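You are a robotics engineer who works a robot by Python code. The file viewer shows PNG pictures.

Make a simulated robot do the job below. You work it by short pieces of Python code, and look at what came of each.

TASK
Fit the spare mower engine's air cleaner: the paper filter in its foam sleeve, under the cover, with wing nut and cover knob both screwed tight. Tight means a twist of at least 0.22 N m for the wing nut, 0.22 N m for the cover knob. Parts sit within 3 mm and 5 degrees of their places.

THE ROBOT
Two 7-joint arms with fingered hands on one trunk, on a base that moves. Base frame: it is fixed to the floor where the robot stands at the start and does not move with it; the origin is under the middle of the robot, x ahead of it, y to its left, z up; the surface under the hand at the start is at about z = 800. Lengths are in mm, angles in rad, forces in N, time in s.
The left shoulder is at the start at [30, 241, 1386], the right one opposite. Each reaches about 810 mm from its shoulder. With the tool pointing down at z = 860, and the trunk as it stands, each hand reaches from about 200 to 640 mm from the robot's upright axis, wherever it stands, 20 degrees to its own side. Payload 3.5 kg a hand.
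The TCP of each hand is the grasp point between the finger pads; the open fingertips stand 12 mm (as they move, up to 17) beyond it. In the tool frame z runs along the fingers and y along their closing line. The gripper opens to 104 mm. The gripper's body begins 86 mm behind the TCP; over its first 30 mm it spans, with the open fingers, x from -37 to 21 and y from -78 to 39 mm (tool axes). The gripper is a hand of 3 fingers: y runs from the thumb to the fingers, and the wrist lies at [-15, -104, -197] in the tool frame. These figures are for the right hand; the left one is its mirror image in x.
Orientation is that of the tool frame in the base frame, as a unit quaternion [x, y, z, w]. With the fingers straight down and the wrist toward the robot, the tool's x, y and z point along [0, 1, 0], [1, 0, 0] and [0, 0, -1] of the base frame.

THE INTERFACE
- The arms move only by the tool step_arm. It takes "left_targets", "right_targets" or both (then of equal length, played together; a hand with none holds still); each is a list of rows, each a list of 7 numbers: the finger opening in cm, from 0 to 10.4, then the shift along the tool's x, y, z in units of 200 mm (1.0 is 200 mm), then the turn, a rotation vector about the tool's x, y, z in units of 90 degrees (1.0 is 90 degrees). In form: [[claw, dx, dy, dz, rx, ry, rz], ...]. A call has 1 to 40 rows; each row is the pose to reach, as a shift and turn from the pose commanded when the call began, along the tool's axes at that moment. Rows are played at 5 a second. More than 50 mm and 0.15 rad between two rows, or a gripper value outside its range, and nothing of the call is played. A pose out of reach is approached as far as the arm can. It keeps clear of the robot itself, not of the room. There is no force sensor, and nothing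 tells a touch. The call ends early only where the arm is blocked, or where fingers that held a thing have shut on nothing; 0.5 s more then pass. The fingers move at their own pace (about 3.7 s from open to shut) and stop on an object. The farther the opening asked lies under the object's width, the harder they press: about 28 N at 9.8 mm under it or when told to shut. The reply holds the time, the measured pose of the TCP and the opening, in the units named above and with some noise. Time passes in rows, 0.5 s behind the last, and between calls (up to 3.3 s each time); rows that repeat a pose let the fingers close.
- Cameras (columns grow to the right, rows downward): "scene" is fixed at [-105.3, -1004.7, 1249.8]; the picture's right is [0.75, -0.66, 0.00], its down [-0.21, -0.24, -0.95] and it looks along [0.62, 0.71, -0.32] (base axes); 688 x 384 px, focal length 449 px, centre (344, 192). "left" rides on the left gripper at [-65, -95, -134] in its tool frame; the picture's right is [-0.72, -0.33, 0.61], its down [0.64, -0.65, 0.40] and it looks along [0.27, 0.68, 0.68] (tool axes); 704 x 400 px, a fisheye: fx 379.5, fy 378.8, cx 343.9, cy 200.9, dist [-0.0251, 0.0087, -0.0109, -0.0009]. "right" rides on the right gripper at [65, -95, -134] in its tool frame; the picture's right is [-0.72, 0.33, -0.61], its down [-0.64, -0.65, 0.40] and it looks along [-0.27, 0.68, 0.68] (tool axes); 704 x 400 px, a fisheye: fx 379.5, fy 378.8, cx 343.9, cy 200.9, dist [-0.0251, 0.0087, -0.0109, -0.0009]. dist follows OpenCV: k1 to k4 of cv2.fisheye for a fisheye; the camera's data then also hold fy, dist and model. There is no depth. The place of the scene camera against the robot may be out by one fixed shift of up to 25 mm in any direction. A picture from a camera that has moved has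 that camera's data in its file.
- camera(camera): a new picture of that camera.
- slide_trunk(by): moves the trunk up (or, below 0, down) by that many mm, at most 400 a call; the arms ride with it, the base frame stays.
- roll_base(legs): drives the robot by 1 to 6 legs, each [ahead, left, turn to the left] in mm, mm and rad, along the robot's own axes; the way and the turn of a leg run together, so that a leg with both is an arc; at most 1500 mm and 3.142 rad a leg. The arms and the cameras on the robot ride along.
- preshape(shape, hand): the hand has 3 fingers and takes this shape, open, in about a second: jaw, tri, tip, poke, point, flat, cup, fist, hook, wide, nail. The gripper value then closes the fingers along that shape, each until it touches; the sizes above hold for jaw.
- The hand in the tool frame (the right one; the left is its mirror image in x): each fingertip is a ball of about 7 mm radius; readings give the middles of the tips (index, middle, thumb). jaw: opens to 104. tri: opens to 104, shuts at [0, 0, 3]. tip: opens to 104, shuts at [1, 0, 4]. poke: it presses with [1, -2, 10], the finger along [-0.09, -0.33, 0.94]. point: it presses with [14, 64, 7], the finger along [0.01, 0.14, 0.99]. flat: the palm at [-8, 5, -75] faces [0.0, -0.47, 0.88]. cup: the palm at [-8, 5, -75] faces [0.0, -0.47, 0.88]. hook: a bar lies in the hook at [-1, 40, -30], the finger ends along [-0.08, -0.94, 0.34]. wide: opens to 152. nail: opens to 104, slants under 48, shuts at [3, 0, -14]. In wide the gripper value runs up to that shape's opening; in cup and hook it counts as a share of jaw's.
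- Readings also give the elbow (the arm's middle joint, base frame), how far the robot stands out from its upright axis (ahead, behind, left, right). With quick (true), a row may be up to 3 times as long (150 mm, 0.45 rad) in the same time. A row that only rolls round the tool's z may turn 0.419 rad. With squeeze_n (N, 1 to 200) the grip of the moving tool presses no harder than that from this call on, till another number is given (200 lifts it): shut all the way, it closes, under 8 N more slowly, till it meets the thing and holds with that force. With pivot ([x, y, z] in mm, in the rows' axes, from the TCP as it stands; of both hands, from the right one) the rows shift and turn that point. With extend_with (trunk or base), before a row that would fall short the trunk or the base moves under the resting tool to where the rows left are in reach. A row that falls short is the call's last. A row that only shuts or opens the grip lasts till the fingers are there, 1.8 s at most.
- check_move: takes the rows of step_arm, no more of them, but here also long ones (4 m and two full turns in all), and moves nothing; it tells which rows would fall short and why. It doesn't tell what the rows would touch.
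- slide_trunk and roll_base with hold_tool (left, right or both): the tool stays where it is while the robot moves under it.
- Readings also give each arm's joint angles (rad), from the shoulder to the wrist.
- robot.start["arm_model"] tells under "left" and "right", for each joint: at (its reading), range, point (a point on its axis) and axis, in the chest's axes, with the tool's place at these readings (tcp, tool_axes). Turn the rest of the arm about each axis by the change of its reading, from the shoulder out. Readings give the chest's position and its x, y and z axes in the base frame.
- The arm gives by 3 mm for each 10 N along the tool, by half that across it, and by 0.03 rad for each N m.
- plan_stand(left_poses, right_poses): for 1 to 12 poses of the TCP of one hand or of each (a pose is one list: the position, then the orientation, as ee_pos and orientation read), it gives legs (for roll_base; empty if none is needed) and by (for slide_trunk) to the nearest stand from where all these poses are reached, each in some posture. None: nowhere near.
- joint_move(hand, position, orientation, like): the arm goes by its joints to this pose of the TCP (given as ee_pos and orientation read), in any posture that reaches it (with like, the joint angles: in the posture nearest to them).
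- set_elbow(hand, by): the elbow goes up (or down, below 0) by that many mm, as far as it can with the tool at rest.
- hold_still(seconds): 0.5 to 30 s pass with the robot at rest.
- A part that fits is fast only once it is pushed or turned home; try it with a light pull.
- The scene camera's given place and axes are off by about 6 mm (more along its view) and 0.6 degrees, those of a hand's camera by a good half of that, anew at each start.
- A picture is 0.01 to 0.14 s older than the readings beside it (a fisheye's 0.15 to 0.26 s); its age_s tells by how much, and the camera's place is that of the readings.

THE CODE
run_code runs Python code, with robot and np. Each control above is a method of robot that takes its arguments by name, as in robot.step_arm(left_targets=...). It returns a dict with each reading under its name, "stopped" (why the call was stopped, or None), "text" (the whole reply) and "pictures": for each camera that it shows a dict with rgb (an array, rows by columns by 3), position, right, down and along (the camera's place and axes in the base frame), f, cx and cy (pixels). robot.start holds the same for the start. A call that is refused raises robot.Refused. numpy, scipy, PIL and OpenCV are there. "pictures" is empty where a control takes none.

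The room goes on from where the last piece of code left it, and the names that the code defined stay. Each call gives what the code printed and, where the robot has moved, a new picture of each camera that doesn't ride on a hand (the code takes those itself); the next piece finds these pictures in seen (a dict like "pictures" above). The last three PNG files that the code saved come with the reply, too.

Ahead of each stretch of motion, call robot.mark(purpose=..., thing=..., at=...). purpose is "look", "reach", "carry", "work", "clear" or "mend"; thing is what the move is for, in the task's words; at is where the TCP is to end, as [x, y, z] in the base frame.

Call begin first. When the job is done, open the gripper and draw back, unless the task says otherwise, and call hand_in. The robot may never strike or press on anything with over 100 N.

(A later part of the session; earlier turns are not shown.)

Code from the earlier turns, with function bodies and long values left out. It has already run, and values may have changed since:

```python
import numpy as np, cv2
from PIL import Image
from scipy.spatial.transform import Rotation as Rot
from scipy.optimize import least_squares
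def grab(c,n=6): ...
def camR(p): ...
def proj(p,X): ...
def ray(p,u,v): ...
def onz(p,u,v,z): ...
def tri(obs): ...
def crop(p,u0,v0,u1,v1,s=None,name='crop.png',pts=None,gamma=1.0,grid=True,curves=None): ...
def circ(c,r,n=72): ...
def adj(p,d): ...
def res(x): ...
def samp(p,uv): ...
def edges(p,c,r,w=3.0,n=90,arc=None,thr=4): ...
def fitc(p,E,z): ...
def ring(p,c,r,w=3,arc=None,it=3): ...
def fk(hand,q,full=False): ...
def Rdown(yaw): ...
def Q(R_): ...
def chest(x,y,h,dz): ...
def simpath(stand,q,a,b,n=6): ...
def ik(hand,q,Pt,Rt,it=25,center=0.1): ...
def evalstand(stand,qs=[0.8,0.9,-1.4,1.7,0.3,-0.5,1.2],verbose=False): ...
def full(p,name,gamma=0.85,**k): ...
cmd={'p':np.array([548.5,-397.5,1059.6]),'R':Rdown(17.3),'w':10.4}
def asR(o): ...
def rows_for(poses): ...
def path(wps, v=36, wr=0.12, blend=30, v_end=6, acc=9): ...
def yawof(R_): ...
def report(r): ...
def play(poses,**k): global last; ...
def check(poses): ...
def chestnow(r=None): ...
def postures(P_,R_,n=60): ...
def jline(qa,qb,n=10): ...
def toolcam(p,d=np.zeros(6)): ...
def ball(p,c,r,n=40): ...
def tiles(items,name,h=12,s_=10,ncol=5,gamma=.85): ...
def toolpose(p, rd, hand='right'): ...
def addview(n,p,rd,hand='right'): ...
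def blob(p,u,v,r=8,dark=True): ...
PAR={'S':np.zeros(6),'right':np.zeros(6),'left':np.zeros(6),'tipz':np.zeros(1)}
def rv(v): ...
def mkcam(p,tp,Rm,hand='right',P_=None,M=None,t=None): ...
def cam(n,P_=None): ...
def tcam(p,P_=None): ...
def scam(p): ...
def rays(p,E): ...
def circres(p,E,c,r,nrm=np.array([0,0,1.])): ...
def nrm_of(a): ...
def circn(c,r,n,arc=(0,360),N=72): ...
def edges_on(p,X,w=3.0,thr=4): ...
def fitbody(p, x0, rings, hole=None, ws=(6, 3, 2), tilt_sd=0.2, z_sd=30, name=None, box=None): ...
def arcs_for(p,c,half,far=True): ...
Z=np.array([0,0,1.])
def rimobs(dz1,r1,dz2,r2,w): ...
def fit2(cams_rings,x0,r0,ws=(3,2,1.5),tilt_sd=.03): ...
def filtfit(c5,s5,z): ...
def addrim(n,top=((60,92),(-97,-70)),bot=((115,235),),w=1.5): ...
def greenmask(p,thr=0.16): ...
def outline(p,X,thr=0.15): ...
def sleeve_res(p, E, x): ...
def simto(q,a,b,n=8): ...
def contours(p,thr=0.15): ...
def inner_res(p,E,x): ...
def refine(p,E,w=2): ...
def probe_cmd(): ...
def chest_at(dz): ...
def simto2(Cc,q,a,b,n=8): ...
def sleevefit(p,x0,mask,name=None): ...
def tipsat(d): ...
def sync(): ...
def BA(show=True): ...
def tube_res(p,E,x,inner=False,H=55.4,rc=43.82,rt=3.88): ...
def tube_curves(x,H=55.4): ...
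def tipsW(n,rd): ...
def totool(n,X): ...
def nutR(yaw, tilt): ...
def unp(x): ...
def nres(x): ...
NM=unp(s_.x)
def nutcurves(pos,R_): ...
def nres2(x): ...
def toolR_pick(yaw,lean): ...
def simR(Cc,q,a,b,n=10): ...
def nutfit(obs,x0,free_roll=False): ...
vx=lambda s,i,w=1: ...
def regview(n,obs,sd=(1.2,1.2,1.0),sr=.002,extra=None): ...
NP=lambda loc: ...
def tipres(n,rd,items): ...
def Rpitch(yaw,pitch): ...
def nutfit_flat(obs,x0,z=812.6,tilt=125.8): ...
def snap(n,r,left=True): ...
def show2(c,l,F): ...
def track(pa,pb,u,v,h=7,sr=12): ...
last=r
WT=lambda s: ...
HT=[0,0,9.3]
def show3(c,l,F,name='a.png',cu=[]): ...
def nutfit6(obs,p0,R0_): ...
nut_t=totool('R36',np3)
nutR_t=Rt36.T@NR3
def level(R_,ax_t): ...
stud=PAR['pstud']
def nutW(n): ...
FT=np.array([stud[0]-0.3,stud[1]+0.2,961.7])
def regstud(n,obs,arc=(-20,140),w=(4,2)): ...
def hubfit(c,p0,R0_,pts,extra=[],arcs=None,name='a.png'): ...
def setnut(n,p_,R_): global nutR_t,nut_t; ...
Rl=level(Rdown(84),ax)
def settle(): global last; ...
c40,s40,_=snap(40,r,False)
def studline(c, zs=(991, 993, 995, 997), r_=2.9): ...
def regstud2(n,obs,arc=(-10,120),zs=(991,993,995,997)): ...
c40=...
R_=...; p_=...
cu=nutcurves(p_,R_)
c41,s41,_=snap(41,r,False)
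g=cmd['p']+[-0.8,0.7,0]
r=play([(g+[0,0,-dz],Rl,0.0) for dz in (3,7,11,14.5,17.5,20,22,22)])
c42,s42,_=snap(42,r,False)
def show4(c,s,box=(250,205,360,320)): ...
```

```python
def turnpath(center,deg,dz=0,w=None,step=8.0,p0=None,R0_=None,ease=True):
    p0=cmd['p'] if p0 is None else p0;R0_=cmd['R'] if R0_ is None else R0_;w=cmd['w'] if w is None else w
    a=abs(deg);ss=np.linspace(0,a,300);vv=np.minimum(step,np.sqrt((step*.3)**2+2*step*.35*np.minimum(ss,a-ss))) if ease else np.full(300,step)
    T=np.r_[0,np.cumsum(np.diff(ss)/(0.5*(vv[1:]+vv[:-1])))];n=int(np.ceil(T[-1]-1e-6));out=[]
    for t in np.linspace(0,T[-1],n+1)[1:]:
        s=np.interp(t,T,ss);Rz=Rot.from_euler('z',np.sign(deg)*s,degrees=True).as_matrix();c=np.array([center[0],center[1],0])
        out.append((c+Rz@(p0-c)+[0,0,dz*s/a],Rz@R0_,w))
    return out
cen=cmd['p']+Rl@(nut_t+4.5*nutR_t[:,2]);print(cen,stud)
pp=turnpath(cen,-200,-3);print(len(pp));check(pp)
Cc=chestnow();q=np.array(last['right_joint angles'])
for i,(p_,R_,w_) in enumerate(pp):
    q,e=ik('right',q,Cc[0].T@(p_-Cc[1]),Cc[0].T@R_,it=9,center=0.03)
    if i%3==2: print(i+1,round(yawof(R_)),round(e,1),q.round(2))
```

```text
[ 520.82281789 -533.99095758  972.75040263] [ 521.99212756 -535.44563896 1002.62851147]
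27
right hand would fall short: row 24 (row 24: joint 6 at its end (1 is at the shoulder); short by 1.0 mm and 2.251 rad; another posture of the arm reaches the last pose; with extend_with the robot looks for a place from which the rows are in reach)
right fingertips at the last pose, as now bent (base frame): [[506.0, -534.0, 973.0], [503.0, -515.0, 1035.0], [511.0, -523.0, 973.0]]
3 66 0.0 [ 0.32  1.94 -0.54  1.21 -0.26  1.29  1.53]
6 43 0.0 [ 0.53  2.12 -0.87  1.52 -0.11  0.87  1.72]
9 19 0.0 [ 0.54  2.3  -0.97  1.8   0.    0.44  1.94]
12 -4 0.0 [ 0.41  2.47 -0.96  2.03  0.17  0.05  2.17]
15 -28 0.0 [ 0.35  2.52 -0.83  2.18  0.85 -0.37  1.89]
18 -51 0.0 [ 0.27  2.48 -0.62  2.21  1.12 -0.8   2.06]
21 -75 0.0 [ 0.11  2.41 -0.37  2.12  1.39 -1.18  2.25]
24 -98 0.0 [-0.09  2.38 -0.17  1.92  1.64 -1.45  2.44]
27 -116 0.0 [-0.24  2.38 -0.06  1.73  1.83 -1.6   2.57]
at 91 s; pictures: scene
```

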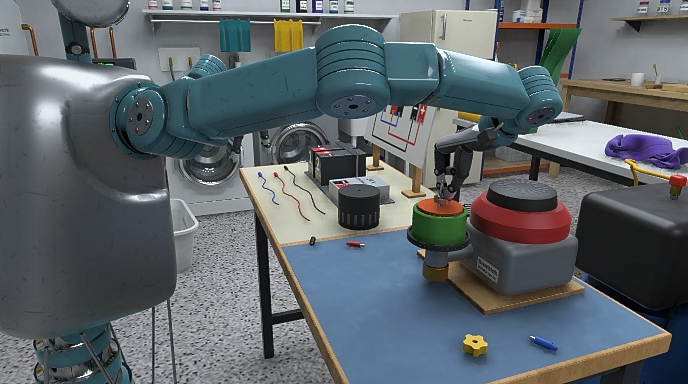

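```python
import inspect
c,s,_=snap(43,last,left=False)
full(c,'b.png');show4(c,s)
print(last['text'])
```

```text
time_s: 91.3
left_ee_pos: [441.0, -3.8, 965.2]
left_orientation: [0.593, 0.805, 0.0, 0.001]
left_width: 103.8
left_shape: jaw
left_fingertips: [[-4.9, 58.0, 3.1], [11.0, 58.8, 4.2], [0.6, -58.9, 1.9]]
left_joint angles: [1.548, 0.063, -1.204, 1.906, 0.747, -2.012, 1.477]
left_elbow: [284.2, 235.5, 1058.0]
right_ee_pos: [535.9, -535.4, 981.8]
right_orientation: [0.05, 0.996, 0.073, -0.003]
right_width: 0.2
right_shape: tip
right_fingertips: [[1.3, 5.0, 4.8], [-8.4, -2.4, -59.2], [0.8, -5.8, 2.9]]
right_joint angles: [-0.169, 1.92, -0.101, 0.96, -0.246, 1.595, 1.293]
right_elbow: [285.4, -558.4, 1196.8]
right joints allow a turn about the tool's z of: [1.745, -0.524]
trunk travel left (down, up): [-213.0, 541.0]
robot x, y, heading: [-17.0, -102.9, 0.301]
stands out: [547.0, 240.0, 305.0, 766.0]
chest position: [50.7, -83.6, 1119.7]
chest axes: [[0.9347, 0.2895, -0.2062], [-0.2958, 0.9552, 0.0], [0.1969, 0.061, 0.9785]]
at 91 s; pictures: b.png, a.png
```

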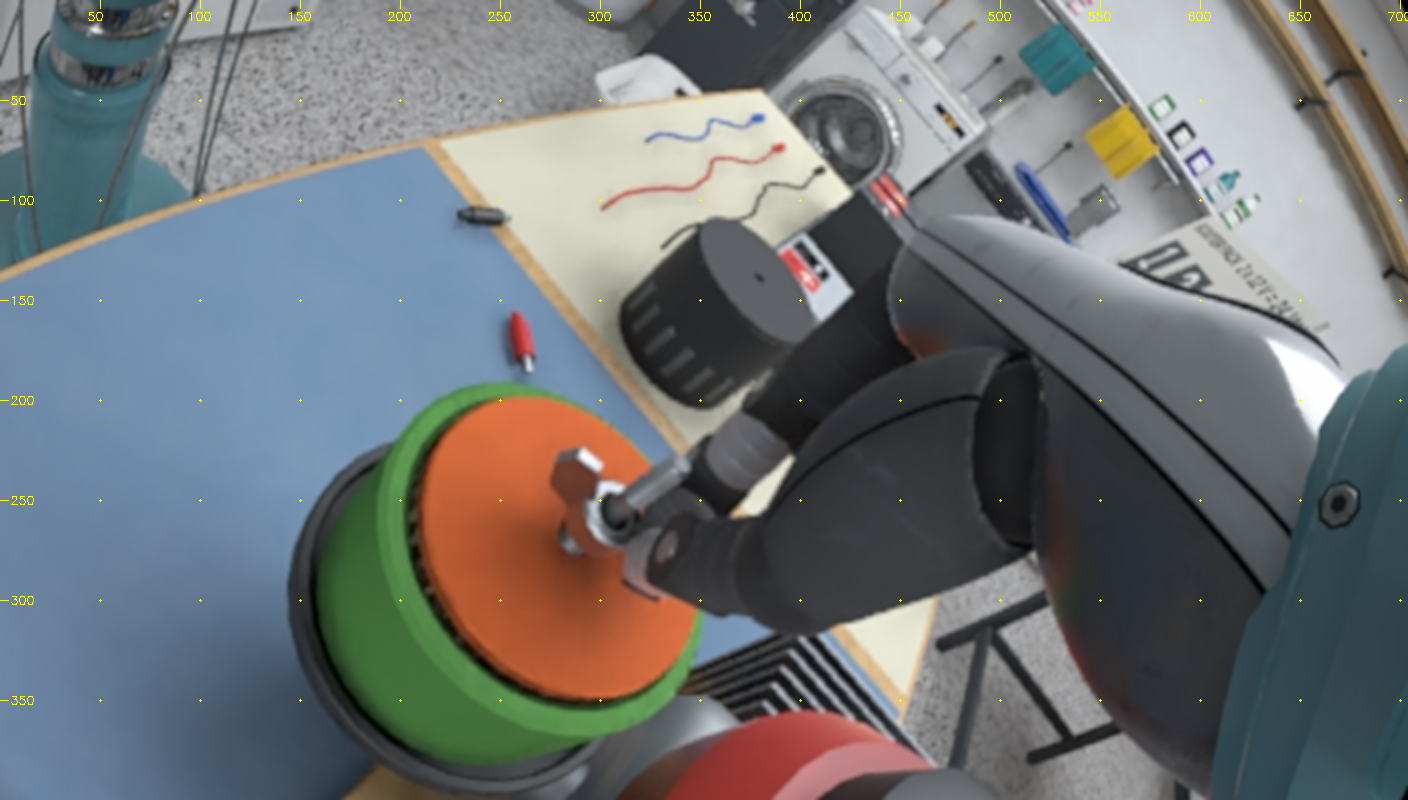

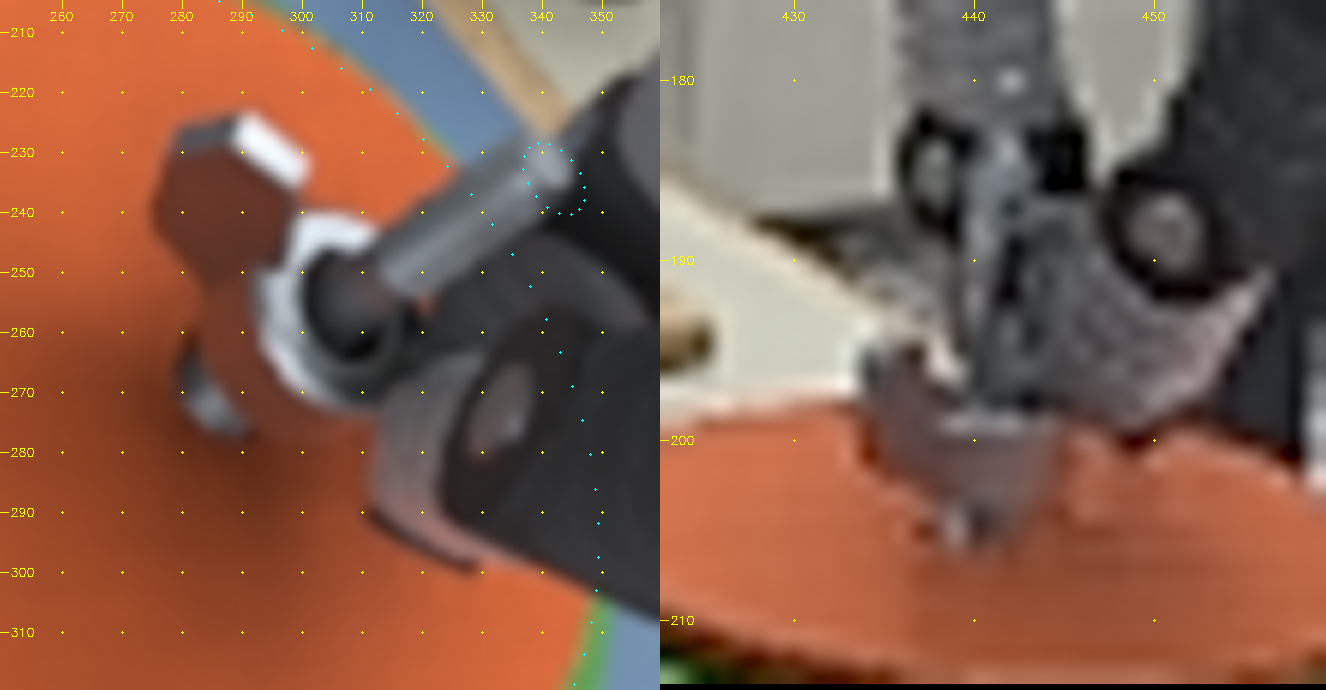

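```python
cen=np.array([520.8,-534.0])
ps=turnpath(cen,-80,-0.8)
robot.mark(purpose="work",thing="wing nut",at=[float(v) for v in ps[-1][0]])
r=play(ps)
r=settle()
c,s,_=snap(44,r,left=False)
full(c,'b.png');show4(c,s)
print(r["right joints allow a turn about the tool's z of"])
```

```text
t 94.2 stopped None cmd [ 522.4 -549.2  979.2] 3.9 pos-cmd [ 0.2 -1.4  1.3] fk-cmd [ 0.3 -1.8  0.8]
  rot err mrad [-3.6 -1.5  0.8] fk [-2.1 -1.2  1.7] width 0.2 [[1.6, 6.0, 5.0], [-8.4, -2.4, -59.2], [2.9, -6.1, 3.2]]
  q [0.463, 2.41, -0.976, 1.953, 0.138, 0.187, 2.047] elbow [173.1, -524.4, 1321.8] chest [50.8, -83.4, 1119.8]
  NOTE ["right joints allow a turn about the tool's z of: [0.349, -5.934]"]
t 94.7 stopped None cmd [ 522.4 -549.2  979.2] 3.9 pos-cmd [ 0.2 -1.2  1.4] fk-cmd [ 0.6 -2.   0.9]
  rot err mrad [-3.6 -1.5  0.8] fk [-3.3 -2.2  0.5] width 0.2 [[1.6, 6.0, 5.0], [-8.4, -2.4, -59.2], [2.9, -6.1, 3.2]]
  q [0.463, 2.41, -0.976, 1.953, 0.138, 0.185, 2.047] elbow [173.1, -524.4, 1321.8] chest [50.8, -83.3, 1119.8]
Traceback (most recent call last):
  File "code91", line 8, in <module>
    print(r["right joints allow a turn about the tool's z of"])
          ~^^^^^^^^^^^^^^^^^^^^^^^^^^^^^^^^^^^^^^^^^^^^^^^^^^^
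KeyError: "right joints allow a turn about the tool's z of"
at 95 s; pictures: scene, b.png, a.png
```

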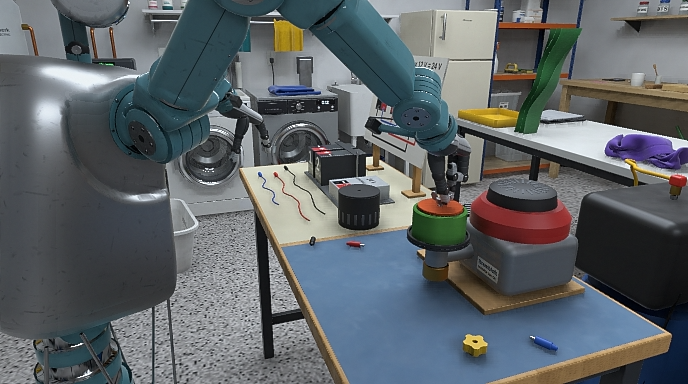

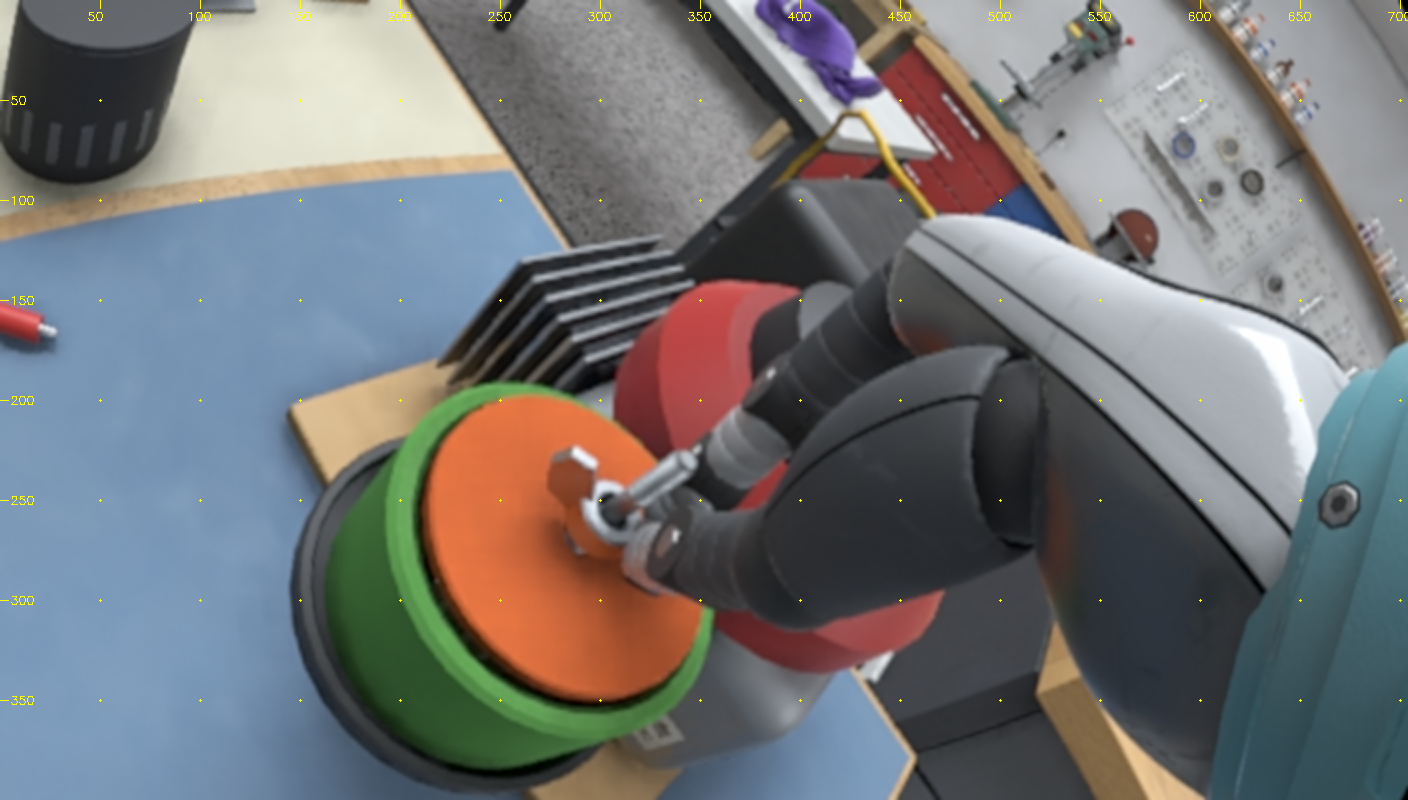

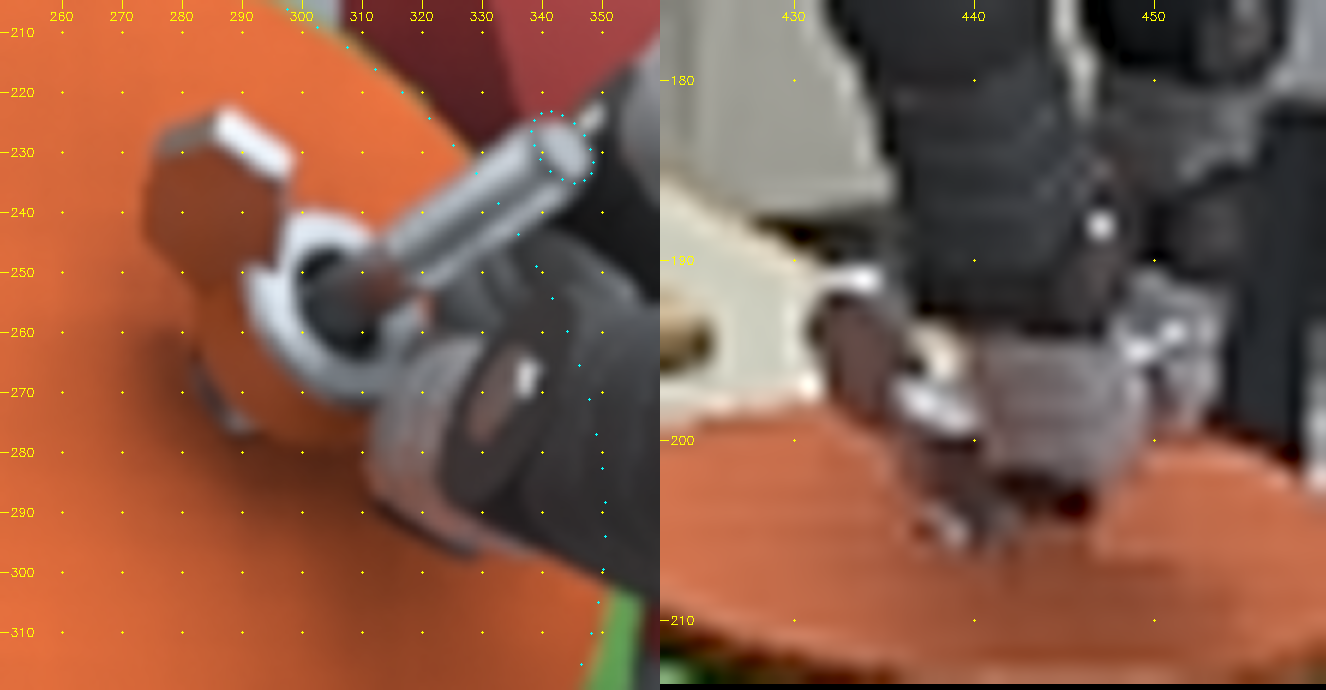

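```python
for j in robot.start['arm_model']['right']:
    print(j, robot.start['arm_model']['right'][j] if isinstance(robot.start['arm_model']['right'],dict) else '')
ps=turnpath(cen+[0,1],-90,-1,p0=cmd['p']+[0,1,0])
print(len(ps));check(ps)
```

```text
at [-0.01379, 2.56005, -0.66549, 2.22146, 0.83915, 0.07802, 1.45211]
range [[-1.15192, 2.96706], [-0.40143, 2.56563], [-2.56563, 2.56563], [0.03491, 2.51327], [-2.86234, 2.86234], [-2.00713, 2.00713], [-3.00197, 3.00197]]
point [[20.0, -173.5, 0.0], [20.0, -240.5, 0.0], [21.0, -290.2, 75.6], [45.9, -421.0, 241.9], [114.6, -449.5, 185.0], [231.0, -464.2, 36.5], [265.4, -464.2, -6.5]]
axis [[0.0, -1.0, 0.0], [-0.9999, 0.0, 0.0138], [0.0116, -0.5494, 0.8355], [0.6234, 0.6572, 0.4235], [0.615, -0.0777, -0.7847], [0.7757, -0.1186, 0.6198], [0.6242, -0.0003, -0.7813]]
slides [False, False, False, False, False, False, False]
tcp [341.0, -449.2, -157.7]
tool_axes [[0.0004, 1.0, -0.0001], [0.9996, -0.0004, 0.0283], [0.0283, -0.0001, -0.9996]]
13
every row is in reach
right fingertips at the last pose, as now bent (base frame): [[508.0, -542.0, 974.0], [496.0, -525.0, 1036.0], [507.0, -530.0, 975.0]]
at 95 s; pictures: scene
```

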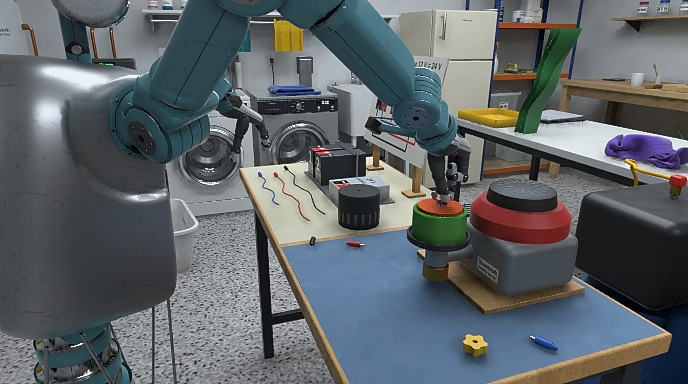

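```python
print(HT)
ims=[crop(cam(n),265,212,360,292,name=None,gamma=.9,s=7) for n in ('R43','R44')]
Image.fromarray(np.hstack(ims)).save('a.png')
```

```text
[0, 0, 9.3]
at 95 s; pictures: a.png
```

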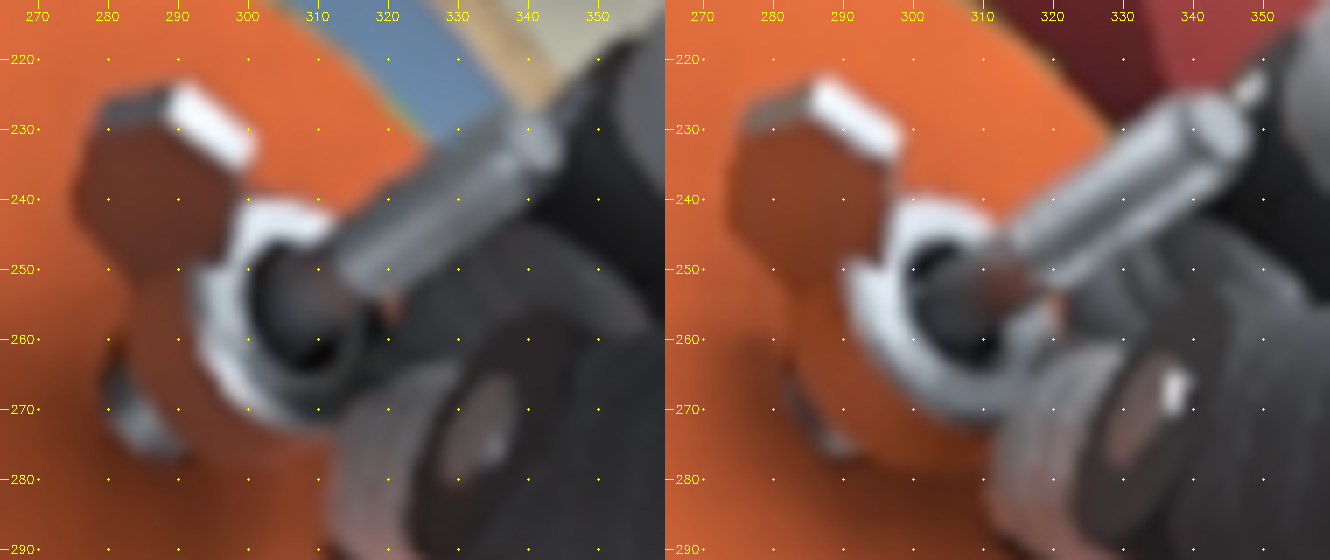

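```python
ps=turnpath(cen,-90,-1.5)
n=len(ps)
ps=[(p+np.array([0,1.0,0])*min(1,(i+1)/4),R_,w) for i,(p,R_,w) in enumerate(ps)]
cen=cen+[0,1.0]
robot.mark(purpose="work",thing="wing nut",at=[float(v) for v in ps[-1][0]])
r=play(ps)
r=settle()
c,s,_=snap(45,r,left=False)
full(c,'b.png');show4(c,s)
```

```text
t 97.7 stopped None cmd [ 505.6 -534.6  977.7] -86.1 pos-cmd [-0.2 -1.1  2.4] fk-cmd [ 0.3 -0.6  2.4]
  rot err mrad [-4.7  4.   2. ] fk [-3.6  4.3  2.1] width 0.2 [[1.8, 6.4, 4.5], [-8.4, -2.4, -59.2], [2.9, -6.1, 3.2]]
  q [0.061, 2.293, -0.216, 2.032, 1.452, -1.44, 2.32] elbow [259.1, -511.0, 1300.7] chest [51.0, -82.7, 1119.4]
  NOTE ["right joints allow a turn about the tool's z of: [1.571, -1.396]"]
t 98.2 stopped None cmd [ 505.6 -534.6  977.7] -86.1 pos-cmd [-0.2 -1.1  2.5] fk-cmd [-0.4 -1.   2. ]
  rot err mrad [-4.7  3.9  0. ] fk [-5.6  7.   1.1] width 0.2 [[1.8, 6.4, 4.5], [-8.4, -2.4, -59.2], [2.9, -6.1, 3.2]]
  q [0.059, 2.293, -0.216, 2.032, 1.452, -1.442, 2.32] elbow [264.4, -509.1, 1303.6] chest [50.9, -82.8, 1119.4]
at 98 s; pictures: scene, b.png, a.png
```

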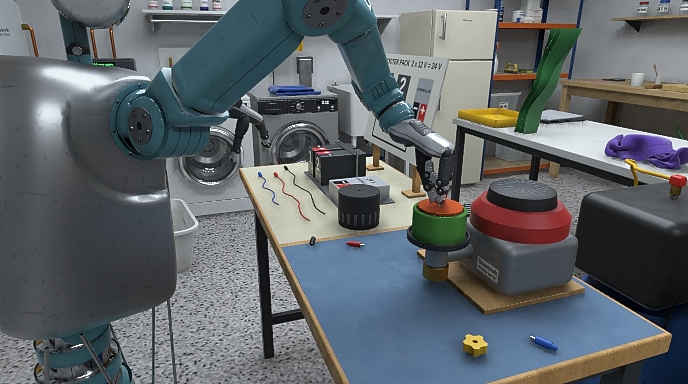

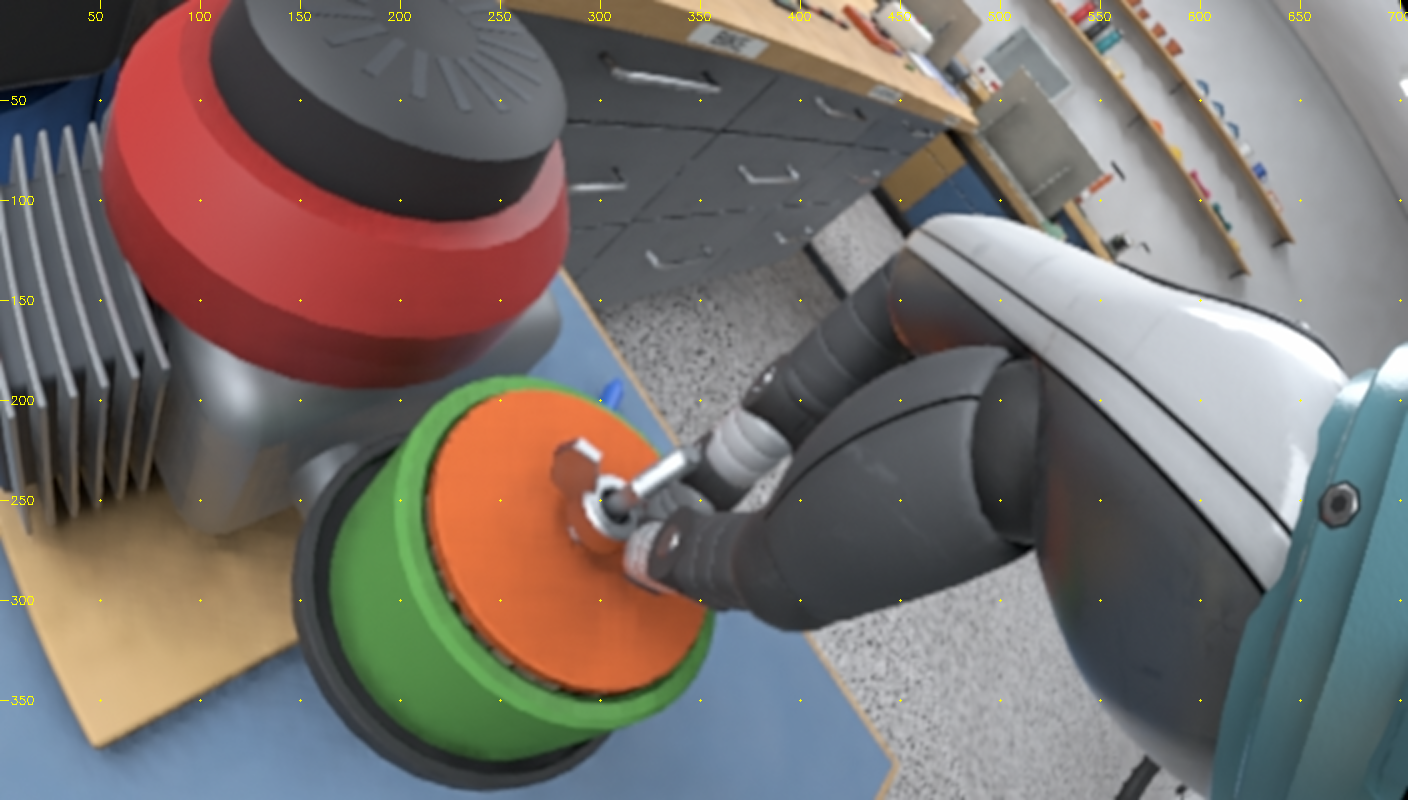

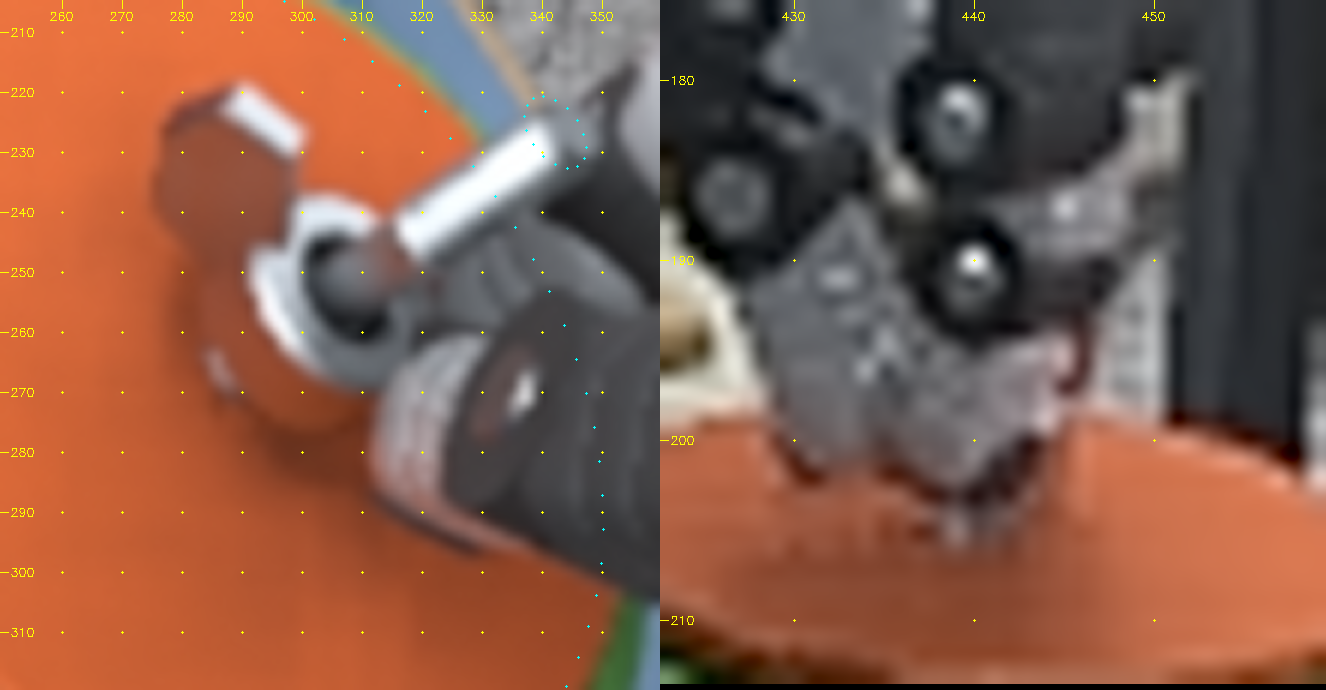

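```python
ims=[crop(cam(n),265,212,360,292,name=None,gamma=.9,s=7) for n in ('R44','R45')]
Image.fromarray(np.hstack(ims)).save('a.png')
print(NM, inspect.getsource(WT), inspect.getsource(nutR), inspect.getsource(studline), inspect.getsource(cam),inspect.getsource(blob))
```

```text
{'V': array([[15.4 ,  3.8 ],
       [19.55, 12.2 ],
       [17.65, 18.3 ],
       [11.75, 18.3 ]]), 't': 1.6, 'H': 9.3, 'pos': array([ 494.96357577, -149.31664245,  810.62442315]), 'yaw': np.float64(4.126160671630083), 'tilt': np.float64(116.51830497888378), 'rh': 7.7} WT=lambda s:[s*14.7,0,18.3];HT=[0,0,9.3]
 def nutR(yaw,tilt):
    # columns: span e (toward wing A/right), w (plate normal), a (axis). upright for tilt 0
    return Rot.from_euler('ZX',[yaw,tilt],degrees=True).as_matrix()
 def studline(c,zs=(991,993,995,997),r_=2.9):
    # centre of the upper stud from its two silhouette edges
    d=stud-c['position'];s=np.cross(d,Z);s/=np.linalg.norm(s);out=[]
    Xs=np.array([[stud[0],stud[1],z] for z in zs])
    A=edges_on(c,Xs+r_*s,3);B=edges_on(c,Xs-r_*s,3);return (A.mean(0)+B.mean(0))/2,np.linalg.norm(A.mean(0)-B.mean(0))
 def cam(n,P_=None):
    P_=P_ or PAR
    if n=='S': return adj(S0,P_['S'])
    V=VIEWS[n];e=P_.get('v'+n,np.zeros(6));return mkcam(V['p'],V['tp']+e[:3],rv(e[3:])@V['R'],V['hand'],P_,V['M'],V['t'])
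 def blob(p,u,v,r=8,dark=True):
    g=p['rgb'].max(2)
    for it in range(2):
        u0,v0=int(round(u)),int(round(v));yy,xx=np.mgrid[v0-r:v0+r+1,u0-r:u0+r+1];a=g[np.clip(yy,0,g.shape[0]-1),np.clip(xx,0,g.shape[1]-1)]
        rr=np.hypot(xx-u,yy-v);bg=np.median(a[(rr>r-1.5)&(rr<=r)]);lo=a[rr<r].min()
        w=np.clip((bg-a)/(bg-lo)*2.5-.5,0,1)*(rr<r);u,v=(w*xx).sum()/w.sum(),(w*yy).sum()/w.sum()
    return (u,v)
at 98 s; pictures: a.png
```

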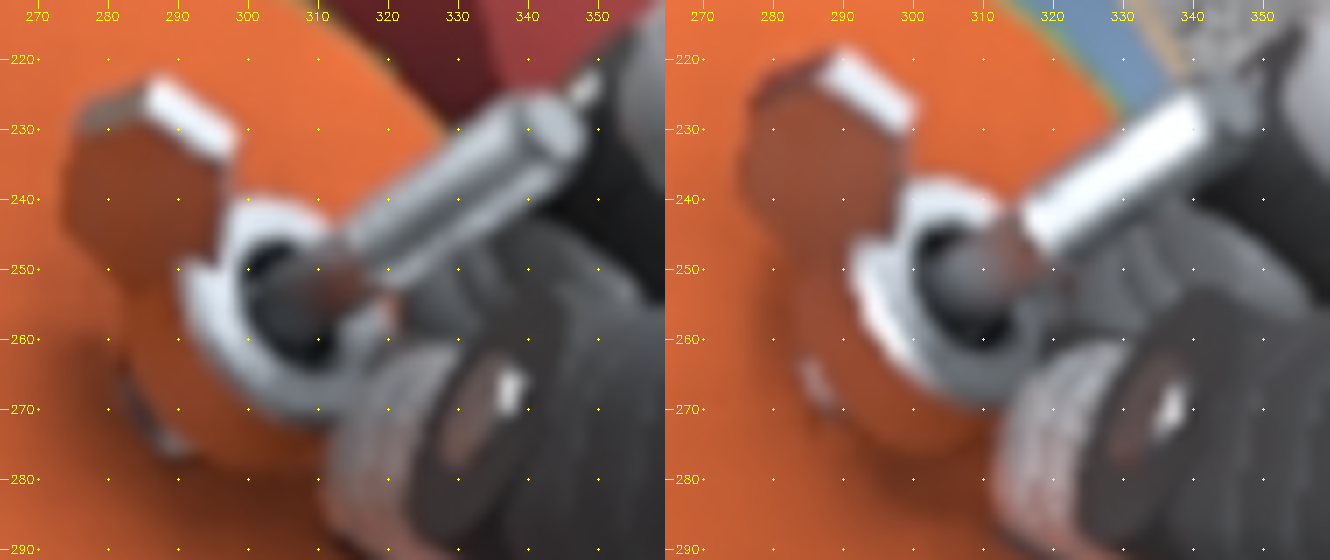

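```python
def fitnut(n,studuv,hubuv,wtuv,yaw0,z0=967,arcF=None,show=True,sgn=1):
    # nut coaxial with stud; unknown: view correction (6), z, yaw
    x=np.r_[np.zeros(6),z0,yaw0]
    def C(x):
        P_=dict(PAR);P_['v'+n]=x[:6];return cam(n,P_)
    for w in (None,3,2,1.5):
        c=C(x);azc=np.degrees(np.arctan2(*(c['position']-stud)[1::-1]));Es=[]
        if w:
            a=arcF or (-165,40)
            Es.append((None,39.8,edges_on(c,circn(FT,39.8,Z,(azc+a[0],azc+a[1]),60),w)))
            b=np.r_[stud[:2],x[6]]
            Es.append((0,7.9,edges_on(c,circn(b,7.9,Z,(azc-50,azc+50),20),min(w,2))))
        def res(x):
            c=C(x);b=np.r_[stud[:2],x[6]];R_=nutR(x[7],0)
            r=[x[:3]/[2,2,1.5],x[3:6]/.004]
            if studuv is not None: r.append((proj(c,stud)[0]-studuv)/.6)
            if hubuv is not None: r.append((proj(c,b+HT)[0]-hubuv)/.5)
            for sg,uv in (wtuv if isinstance(wtuv,list) else [(1,wtuv)]): r.append((proj(c,b+R_@WT(sg))[0]-uv)/.5)
            for h_,r_,E in Es:
                if len(E): r.append(circres(c,E,FT if h_ is None else b+[0,0,h_],r_)*np.sqrt((8 if h_ is None else 2)/len(E))/.5)
            return np.concatenate(r)
        s=least_squares(res,x,x_scale=[1,1,1,.003,.003,.003,1,2],loss='soft_l1');x=s.x
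    PAR['v'+n]=x[:6];c=cam(n)
    print(n,'corr',x[:3].round(2),(x[3:6]*1000).round(1),'nut base z',x[6].round(2),'gap',(x[6]-FT[2]).round(2),'yaw',x[7].round(1),'cost',round(s.cost,2))
    cur=[proj(c,k) for k in nutcurves(np.r_[stud[:2],x[6]],nutR(x[7],0))+[circ(FT,39.8),circ(FT,4,20),circ(stud,2.9,16)]]
    return x,cur
o=[]
for n,a,b_,w_,y in [('R43',(341,232),(306.8,256.3),(294.8,229.5),180),('R44',(343.3,230),(305.8,255.5),(292,228.3),100),('R45',(344.8,226.3),(307.3,252.7),(294,224.3),10)]:
    x,cur=fitnut(n,a,b_,w_,y)
    o.append(crop(cam(n),265,212,360,292,name=None,gamma=.9,s=5,curves=cur))
Image.fromarray(np.hstack(o)).save('a.png')
```

```text
R43 corr [ 1.43  0.6  -1.41] [-3.2 -0.8 -0. ] nut base z 969.56 gap 7.86 yaw 181.8 cost 8.64
R44 corr [ 0.7   0.06 -0.44] [ 1.5  6.1 -0.1] nut base z 967.18 gap 5.48 yaw 98.6 cost 7.26
R45 corr [ 0.78  0.78 -1.  ] [9.1 0.3 0. ] nut base z 966.23 gap 4.53 yaw 5.3 cost 7.2
at 98 s; pictures: a.png
```

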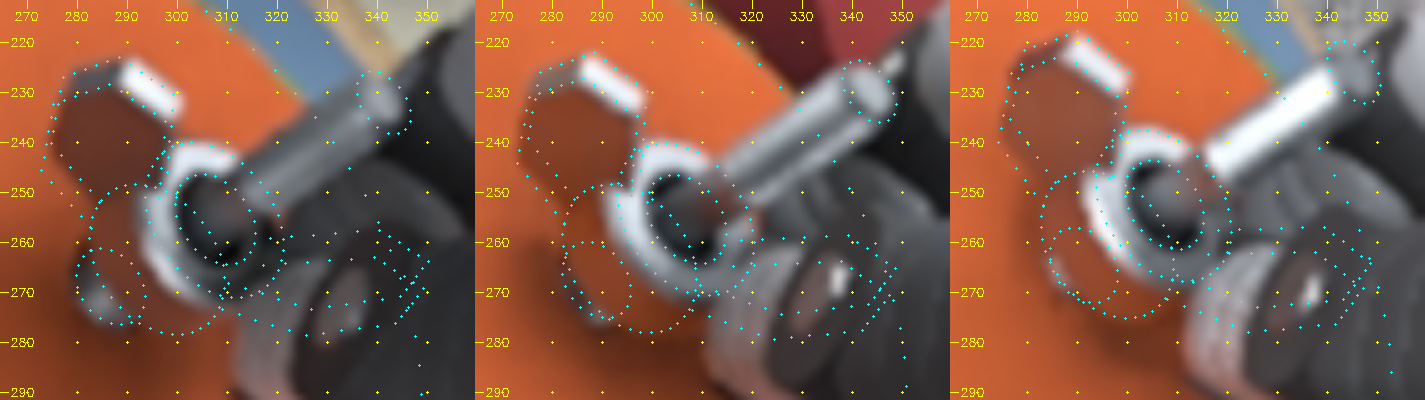

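```python
for a in (-90,-130,-190):
    ps=turnpath(cen,a,0);print(a,len(ps));check(ps)
q=np.array(last['right_joint angles']);Cc=chestnow();a=(cmd['p'],cmd['R'])
for b in turnpath(cen,-200,0,step=20,ease=False):
    q,e=simR(Cc,q,a,b,4);a=b;print(round(yawof(b[1])),q.round(2),e)
```

```text
-90 13
every row is in reach
right fingertips at the last pose, as now bent (base frame): [[512.0, -521.0, 974.0], [529.0, -509.0, 1036.0], [525.0, -520.0, 974.0]]
-130 18
right hand would fall short: row 15, 16, 17, 18 (row 15: joint 5, 6 at its end (1 is at the shoulder); short by 5.0 mm and 0.14 rad; no clear posture reaches the last pose from here; it does with the base 100.0 mm ahead and 0.0 to the left; it does with the tool turned by [-0.157, -0.209, 0.0] rad about the base axes; with extend_with the robot looks for a place from which the rows are in reach)
right fingertips at the last pose, as now bent (base frame): [[522.0, -518.0, 974.0], [543.0, -520.0, 1036.0], [533.0, -526.0, 974.0]]
-190 26
right hand would fall short: row 15, 16, 17, 18, 19, 20, 21, 22, 23, 24 (row 15: joint 5, 6 at its end (1 is at the shoulder); short by 4.0 mm and 0.122 rad; another posture of the arm reaches the last pose; with extend_with the robot looks for a place from which the rows are in reach)
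right fingertips at the last pose, as now bent (base frame): [[535.0, -527.0, 974.0], [544.0, -546.0, 1036.0], [534.0, -540.0, 974.0]]
-106 [-0.14  2.31 -0.06  1.84  1.67 -1.6   2.51] 0.0
-126 [-0.32  2.35  0.02  1.61  1.9  -1.71  2.65] 0.0
-146 [-0.47  2.39  0.04  1.36  2.14 -1.81  2.76] 0.0
-166 [-0.61  2.41  0.02  1.09  2.38 -1.91  2.88] 0.0
174 [-0.77  2.51 -0.27  0.82  2.84 -1.99  2.91] 0.2
154 [-0.73  2.39 -0.22  0.78  2.84 -1.99  2.98] 42.9
134 [-0.71  2.27 -0.18  0.71  2.84 -1.99  2.98] 93.8
114 [-0.71  2.14 -0.1   0.62  2.84 -1.99  2.98] 143.5
94 [-0.8   1.98  0.11  0.49  2.84 -1.99  2.98] 192.5
74 [-1.13  1.85  0.61  0.29  2.84 -1.99  2.98] 239.1
at 98 s; pictures: scene
```

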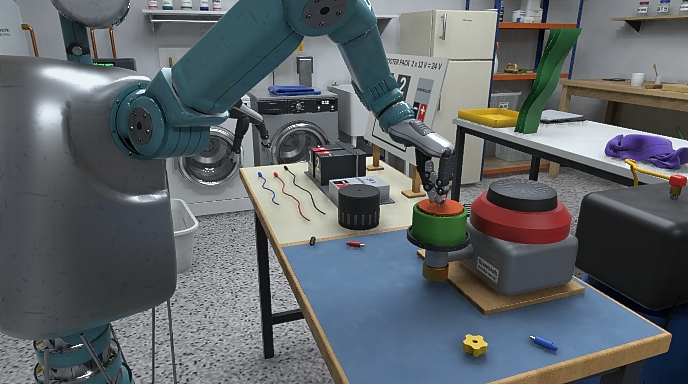

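```python
ps=turnpath(cen,-80,0)
robot.mark(purpose="work",thing="wing nut",at=[float(v) for v in ps[-1][0]])
r=play(ps)
r=settle()
c,s,_=snap(46,r,left=False)
full(c,'b.png');show4(c,s)
```

```text
t 100.9 stopped None cmd [ 516.6 -518.3  977.7] -166.1 pos-cmd [-0.5 -1.3  2.5] fk-cmd [-1.8 -2.   2.7]
  rot err mrad [-0.3  8.2  5.6] fk [1.3 8.7 5.4] width 0.2 [[4.3, 5.9, 4.5], [-8.4, -2.4, -59.2], [2.9, -6.1, 3.2]]
  q [-0.607, 2.367, 0.086, 1.086, 2.318, -1.955, 2.899] elbow [371.6, -453.0, 1241.6] chest [50.8, -83.0, 1119.4]
  NOTE ["right joints allow a turn about the tool's z of: [0.349, -4.538]"]
t 101.4 stopped None cmd [ 516.6 -518.3  977.7] -166.1 pos-cmd [-0.6 -1.3  2.6] fk-cmd [-2.1 -2.   2.8]
  rot err mrad [1.2 7.  4.3] fk [-0.1  8.1  4. ] width 0.2 [[4.3, 5.9, 4.5], [-8.4, -2.4, -59.2], [2.1, -6.8, 3.9]]
  q [-0.607, 2.367, 0.086, 1.086, 2.318, -1.955, 2.901] elbow [371.7, -453.8, 1243.8] chest [50.5, -83.0, 1119.4]
at 101 s; pictures: scene, b.png, a.png
```

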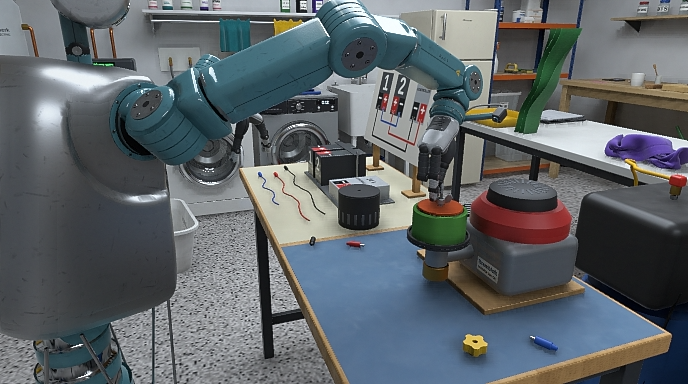

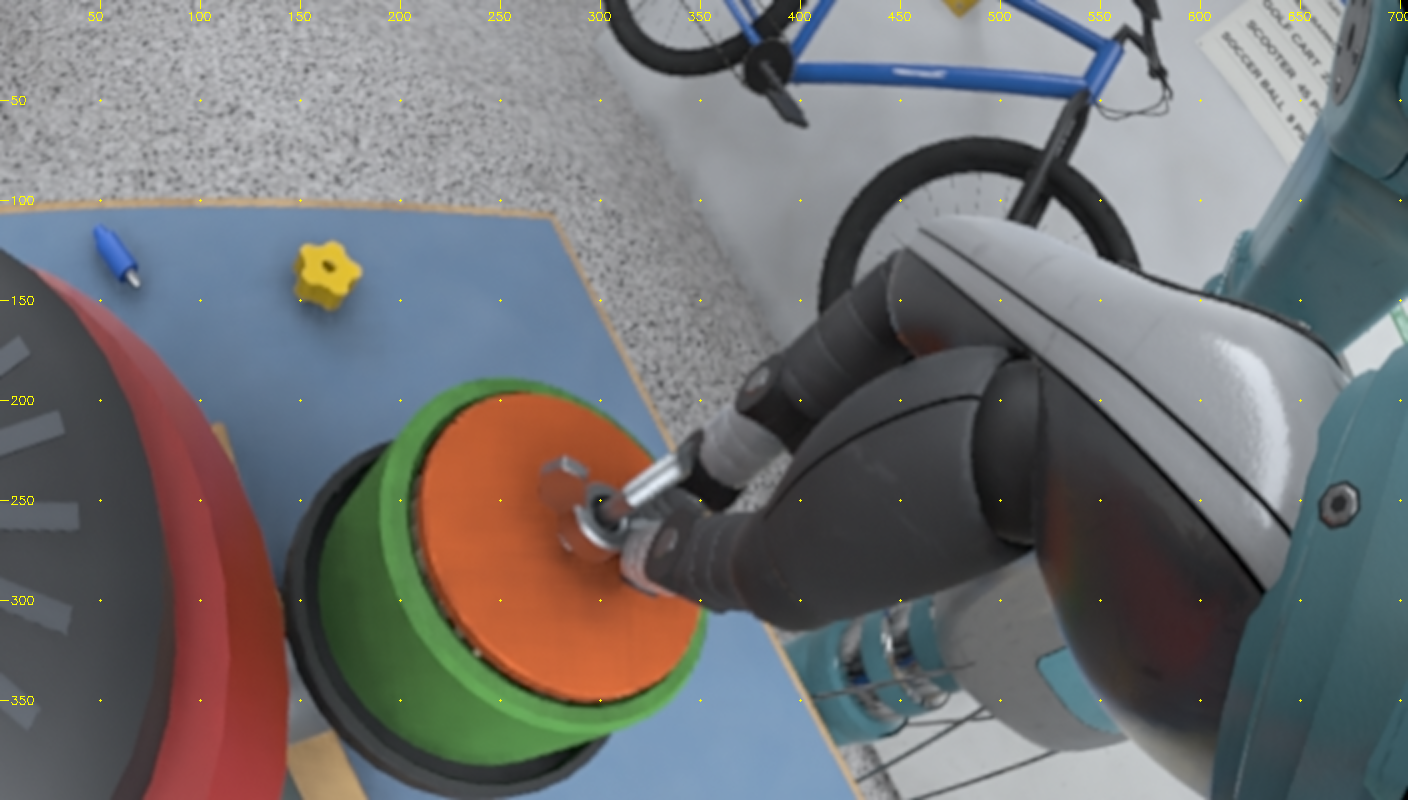

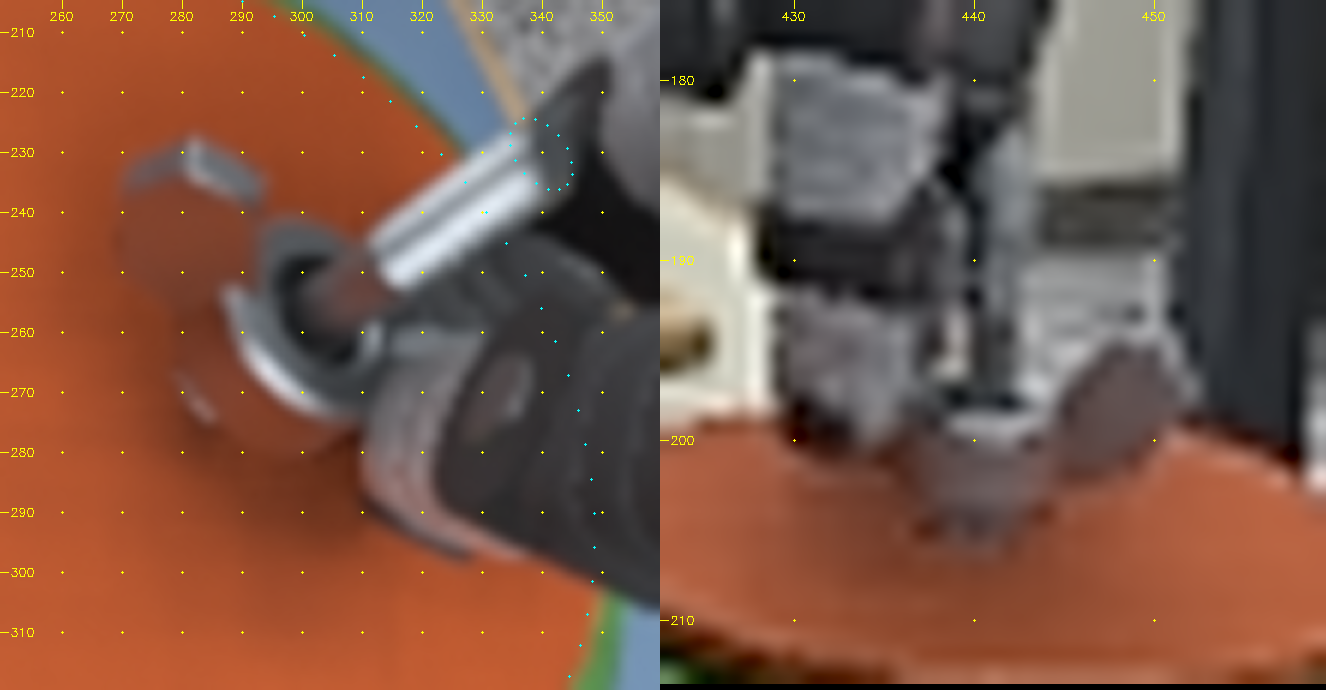

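```python
x,cur=fitnut('R46',(341,230),(302.5,257.3),(287.3,233.3),-70)
o=[crop(cam('R46'),260,212,355,292,name=None,gamma=.8,s=7,curves=k) for k in (None,cur)]
Image.fromarray(np.hstack(o)).save('a.png')
S46=s
_=crop(cam('R46'),135,110,195,165,name='b.png',s=14)
```

```text
R46 corr [-0.79  0.19 -1.53] [ 5.1 -2.5 -0.1] nut base z 966.06 gap 4.36 yaw -61.8 cost 6.84
at 101 s; pictures: a.png, b.png
```

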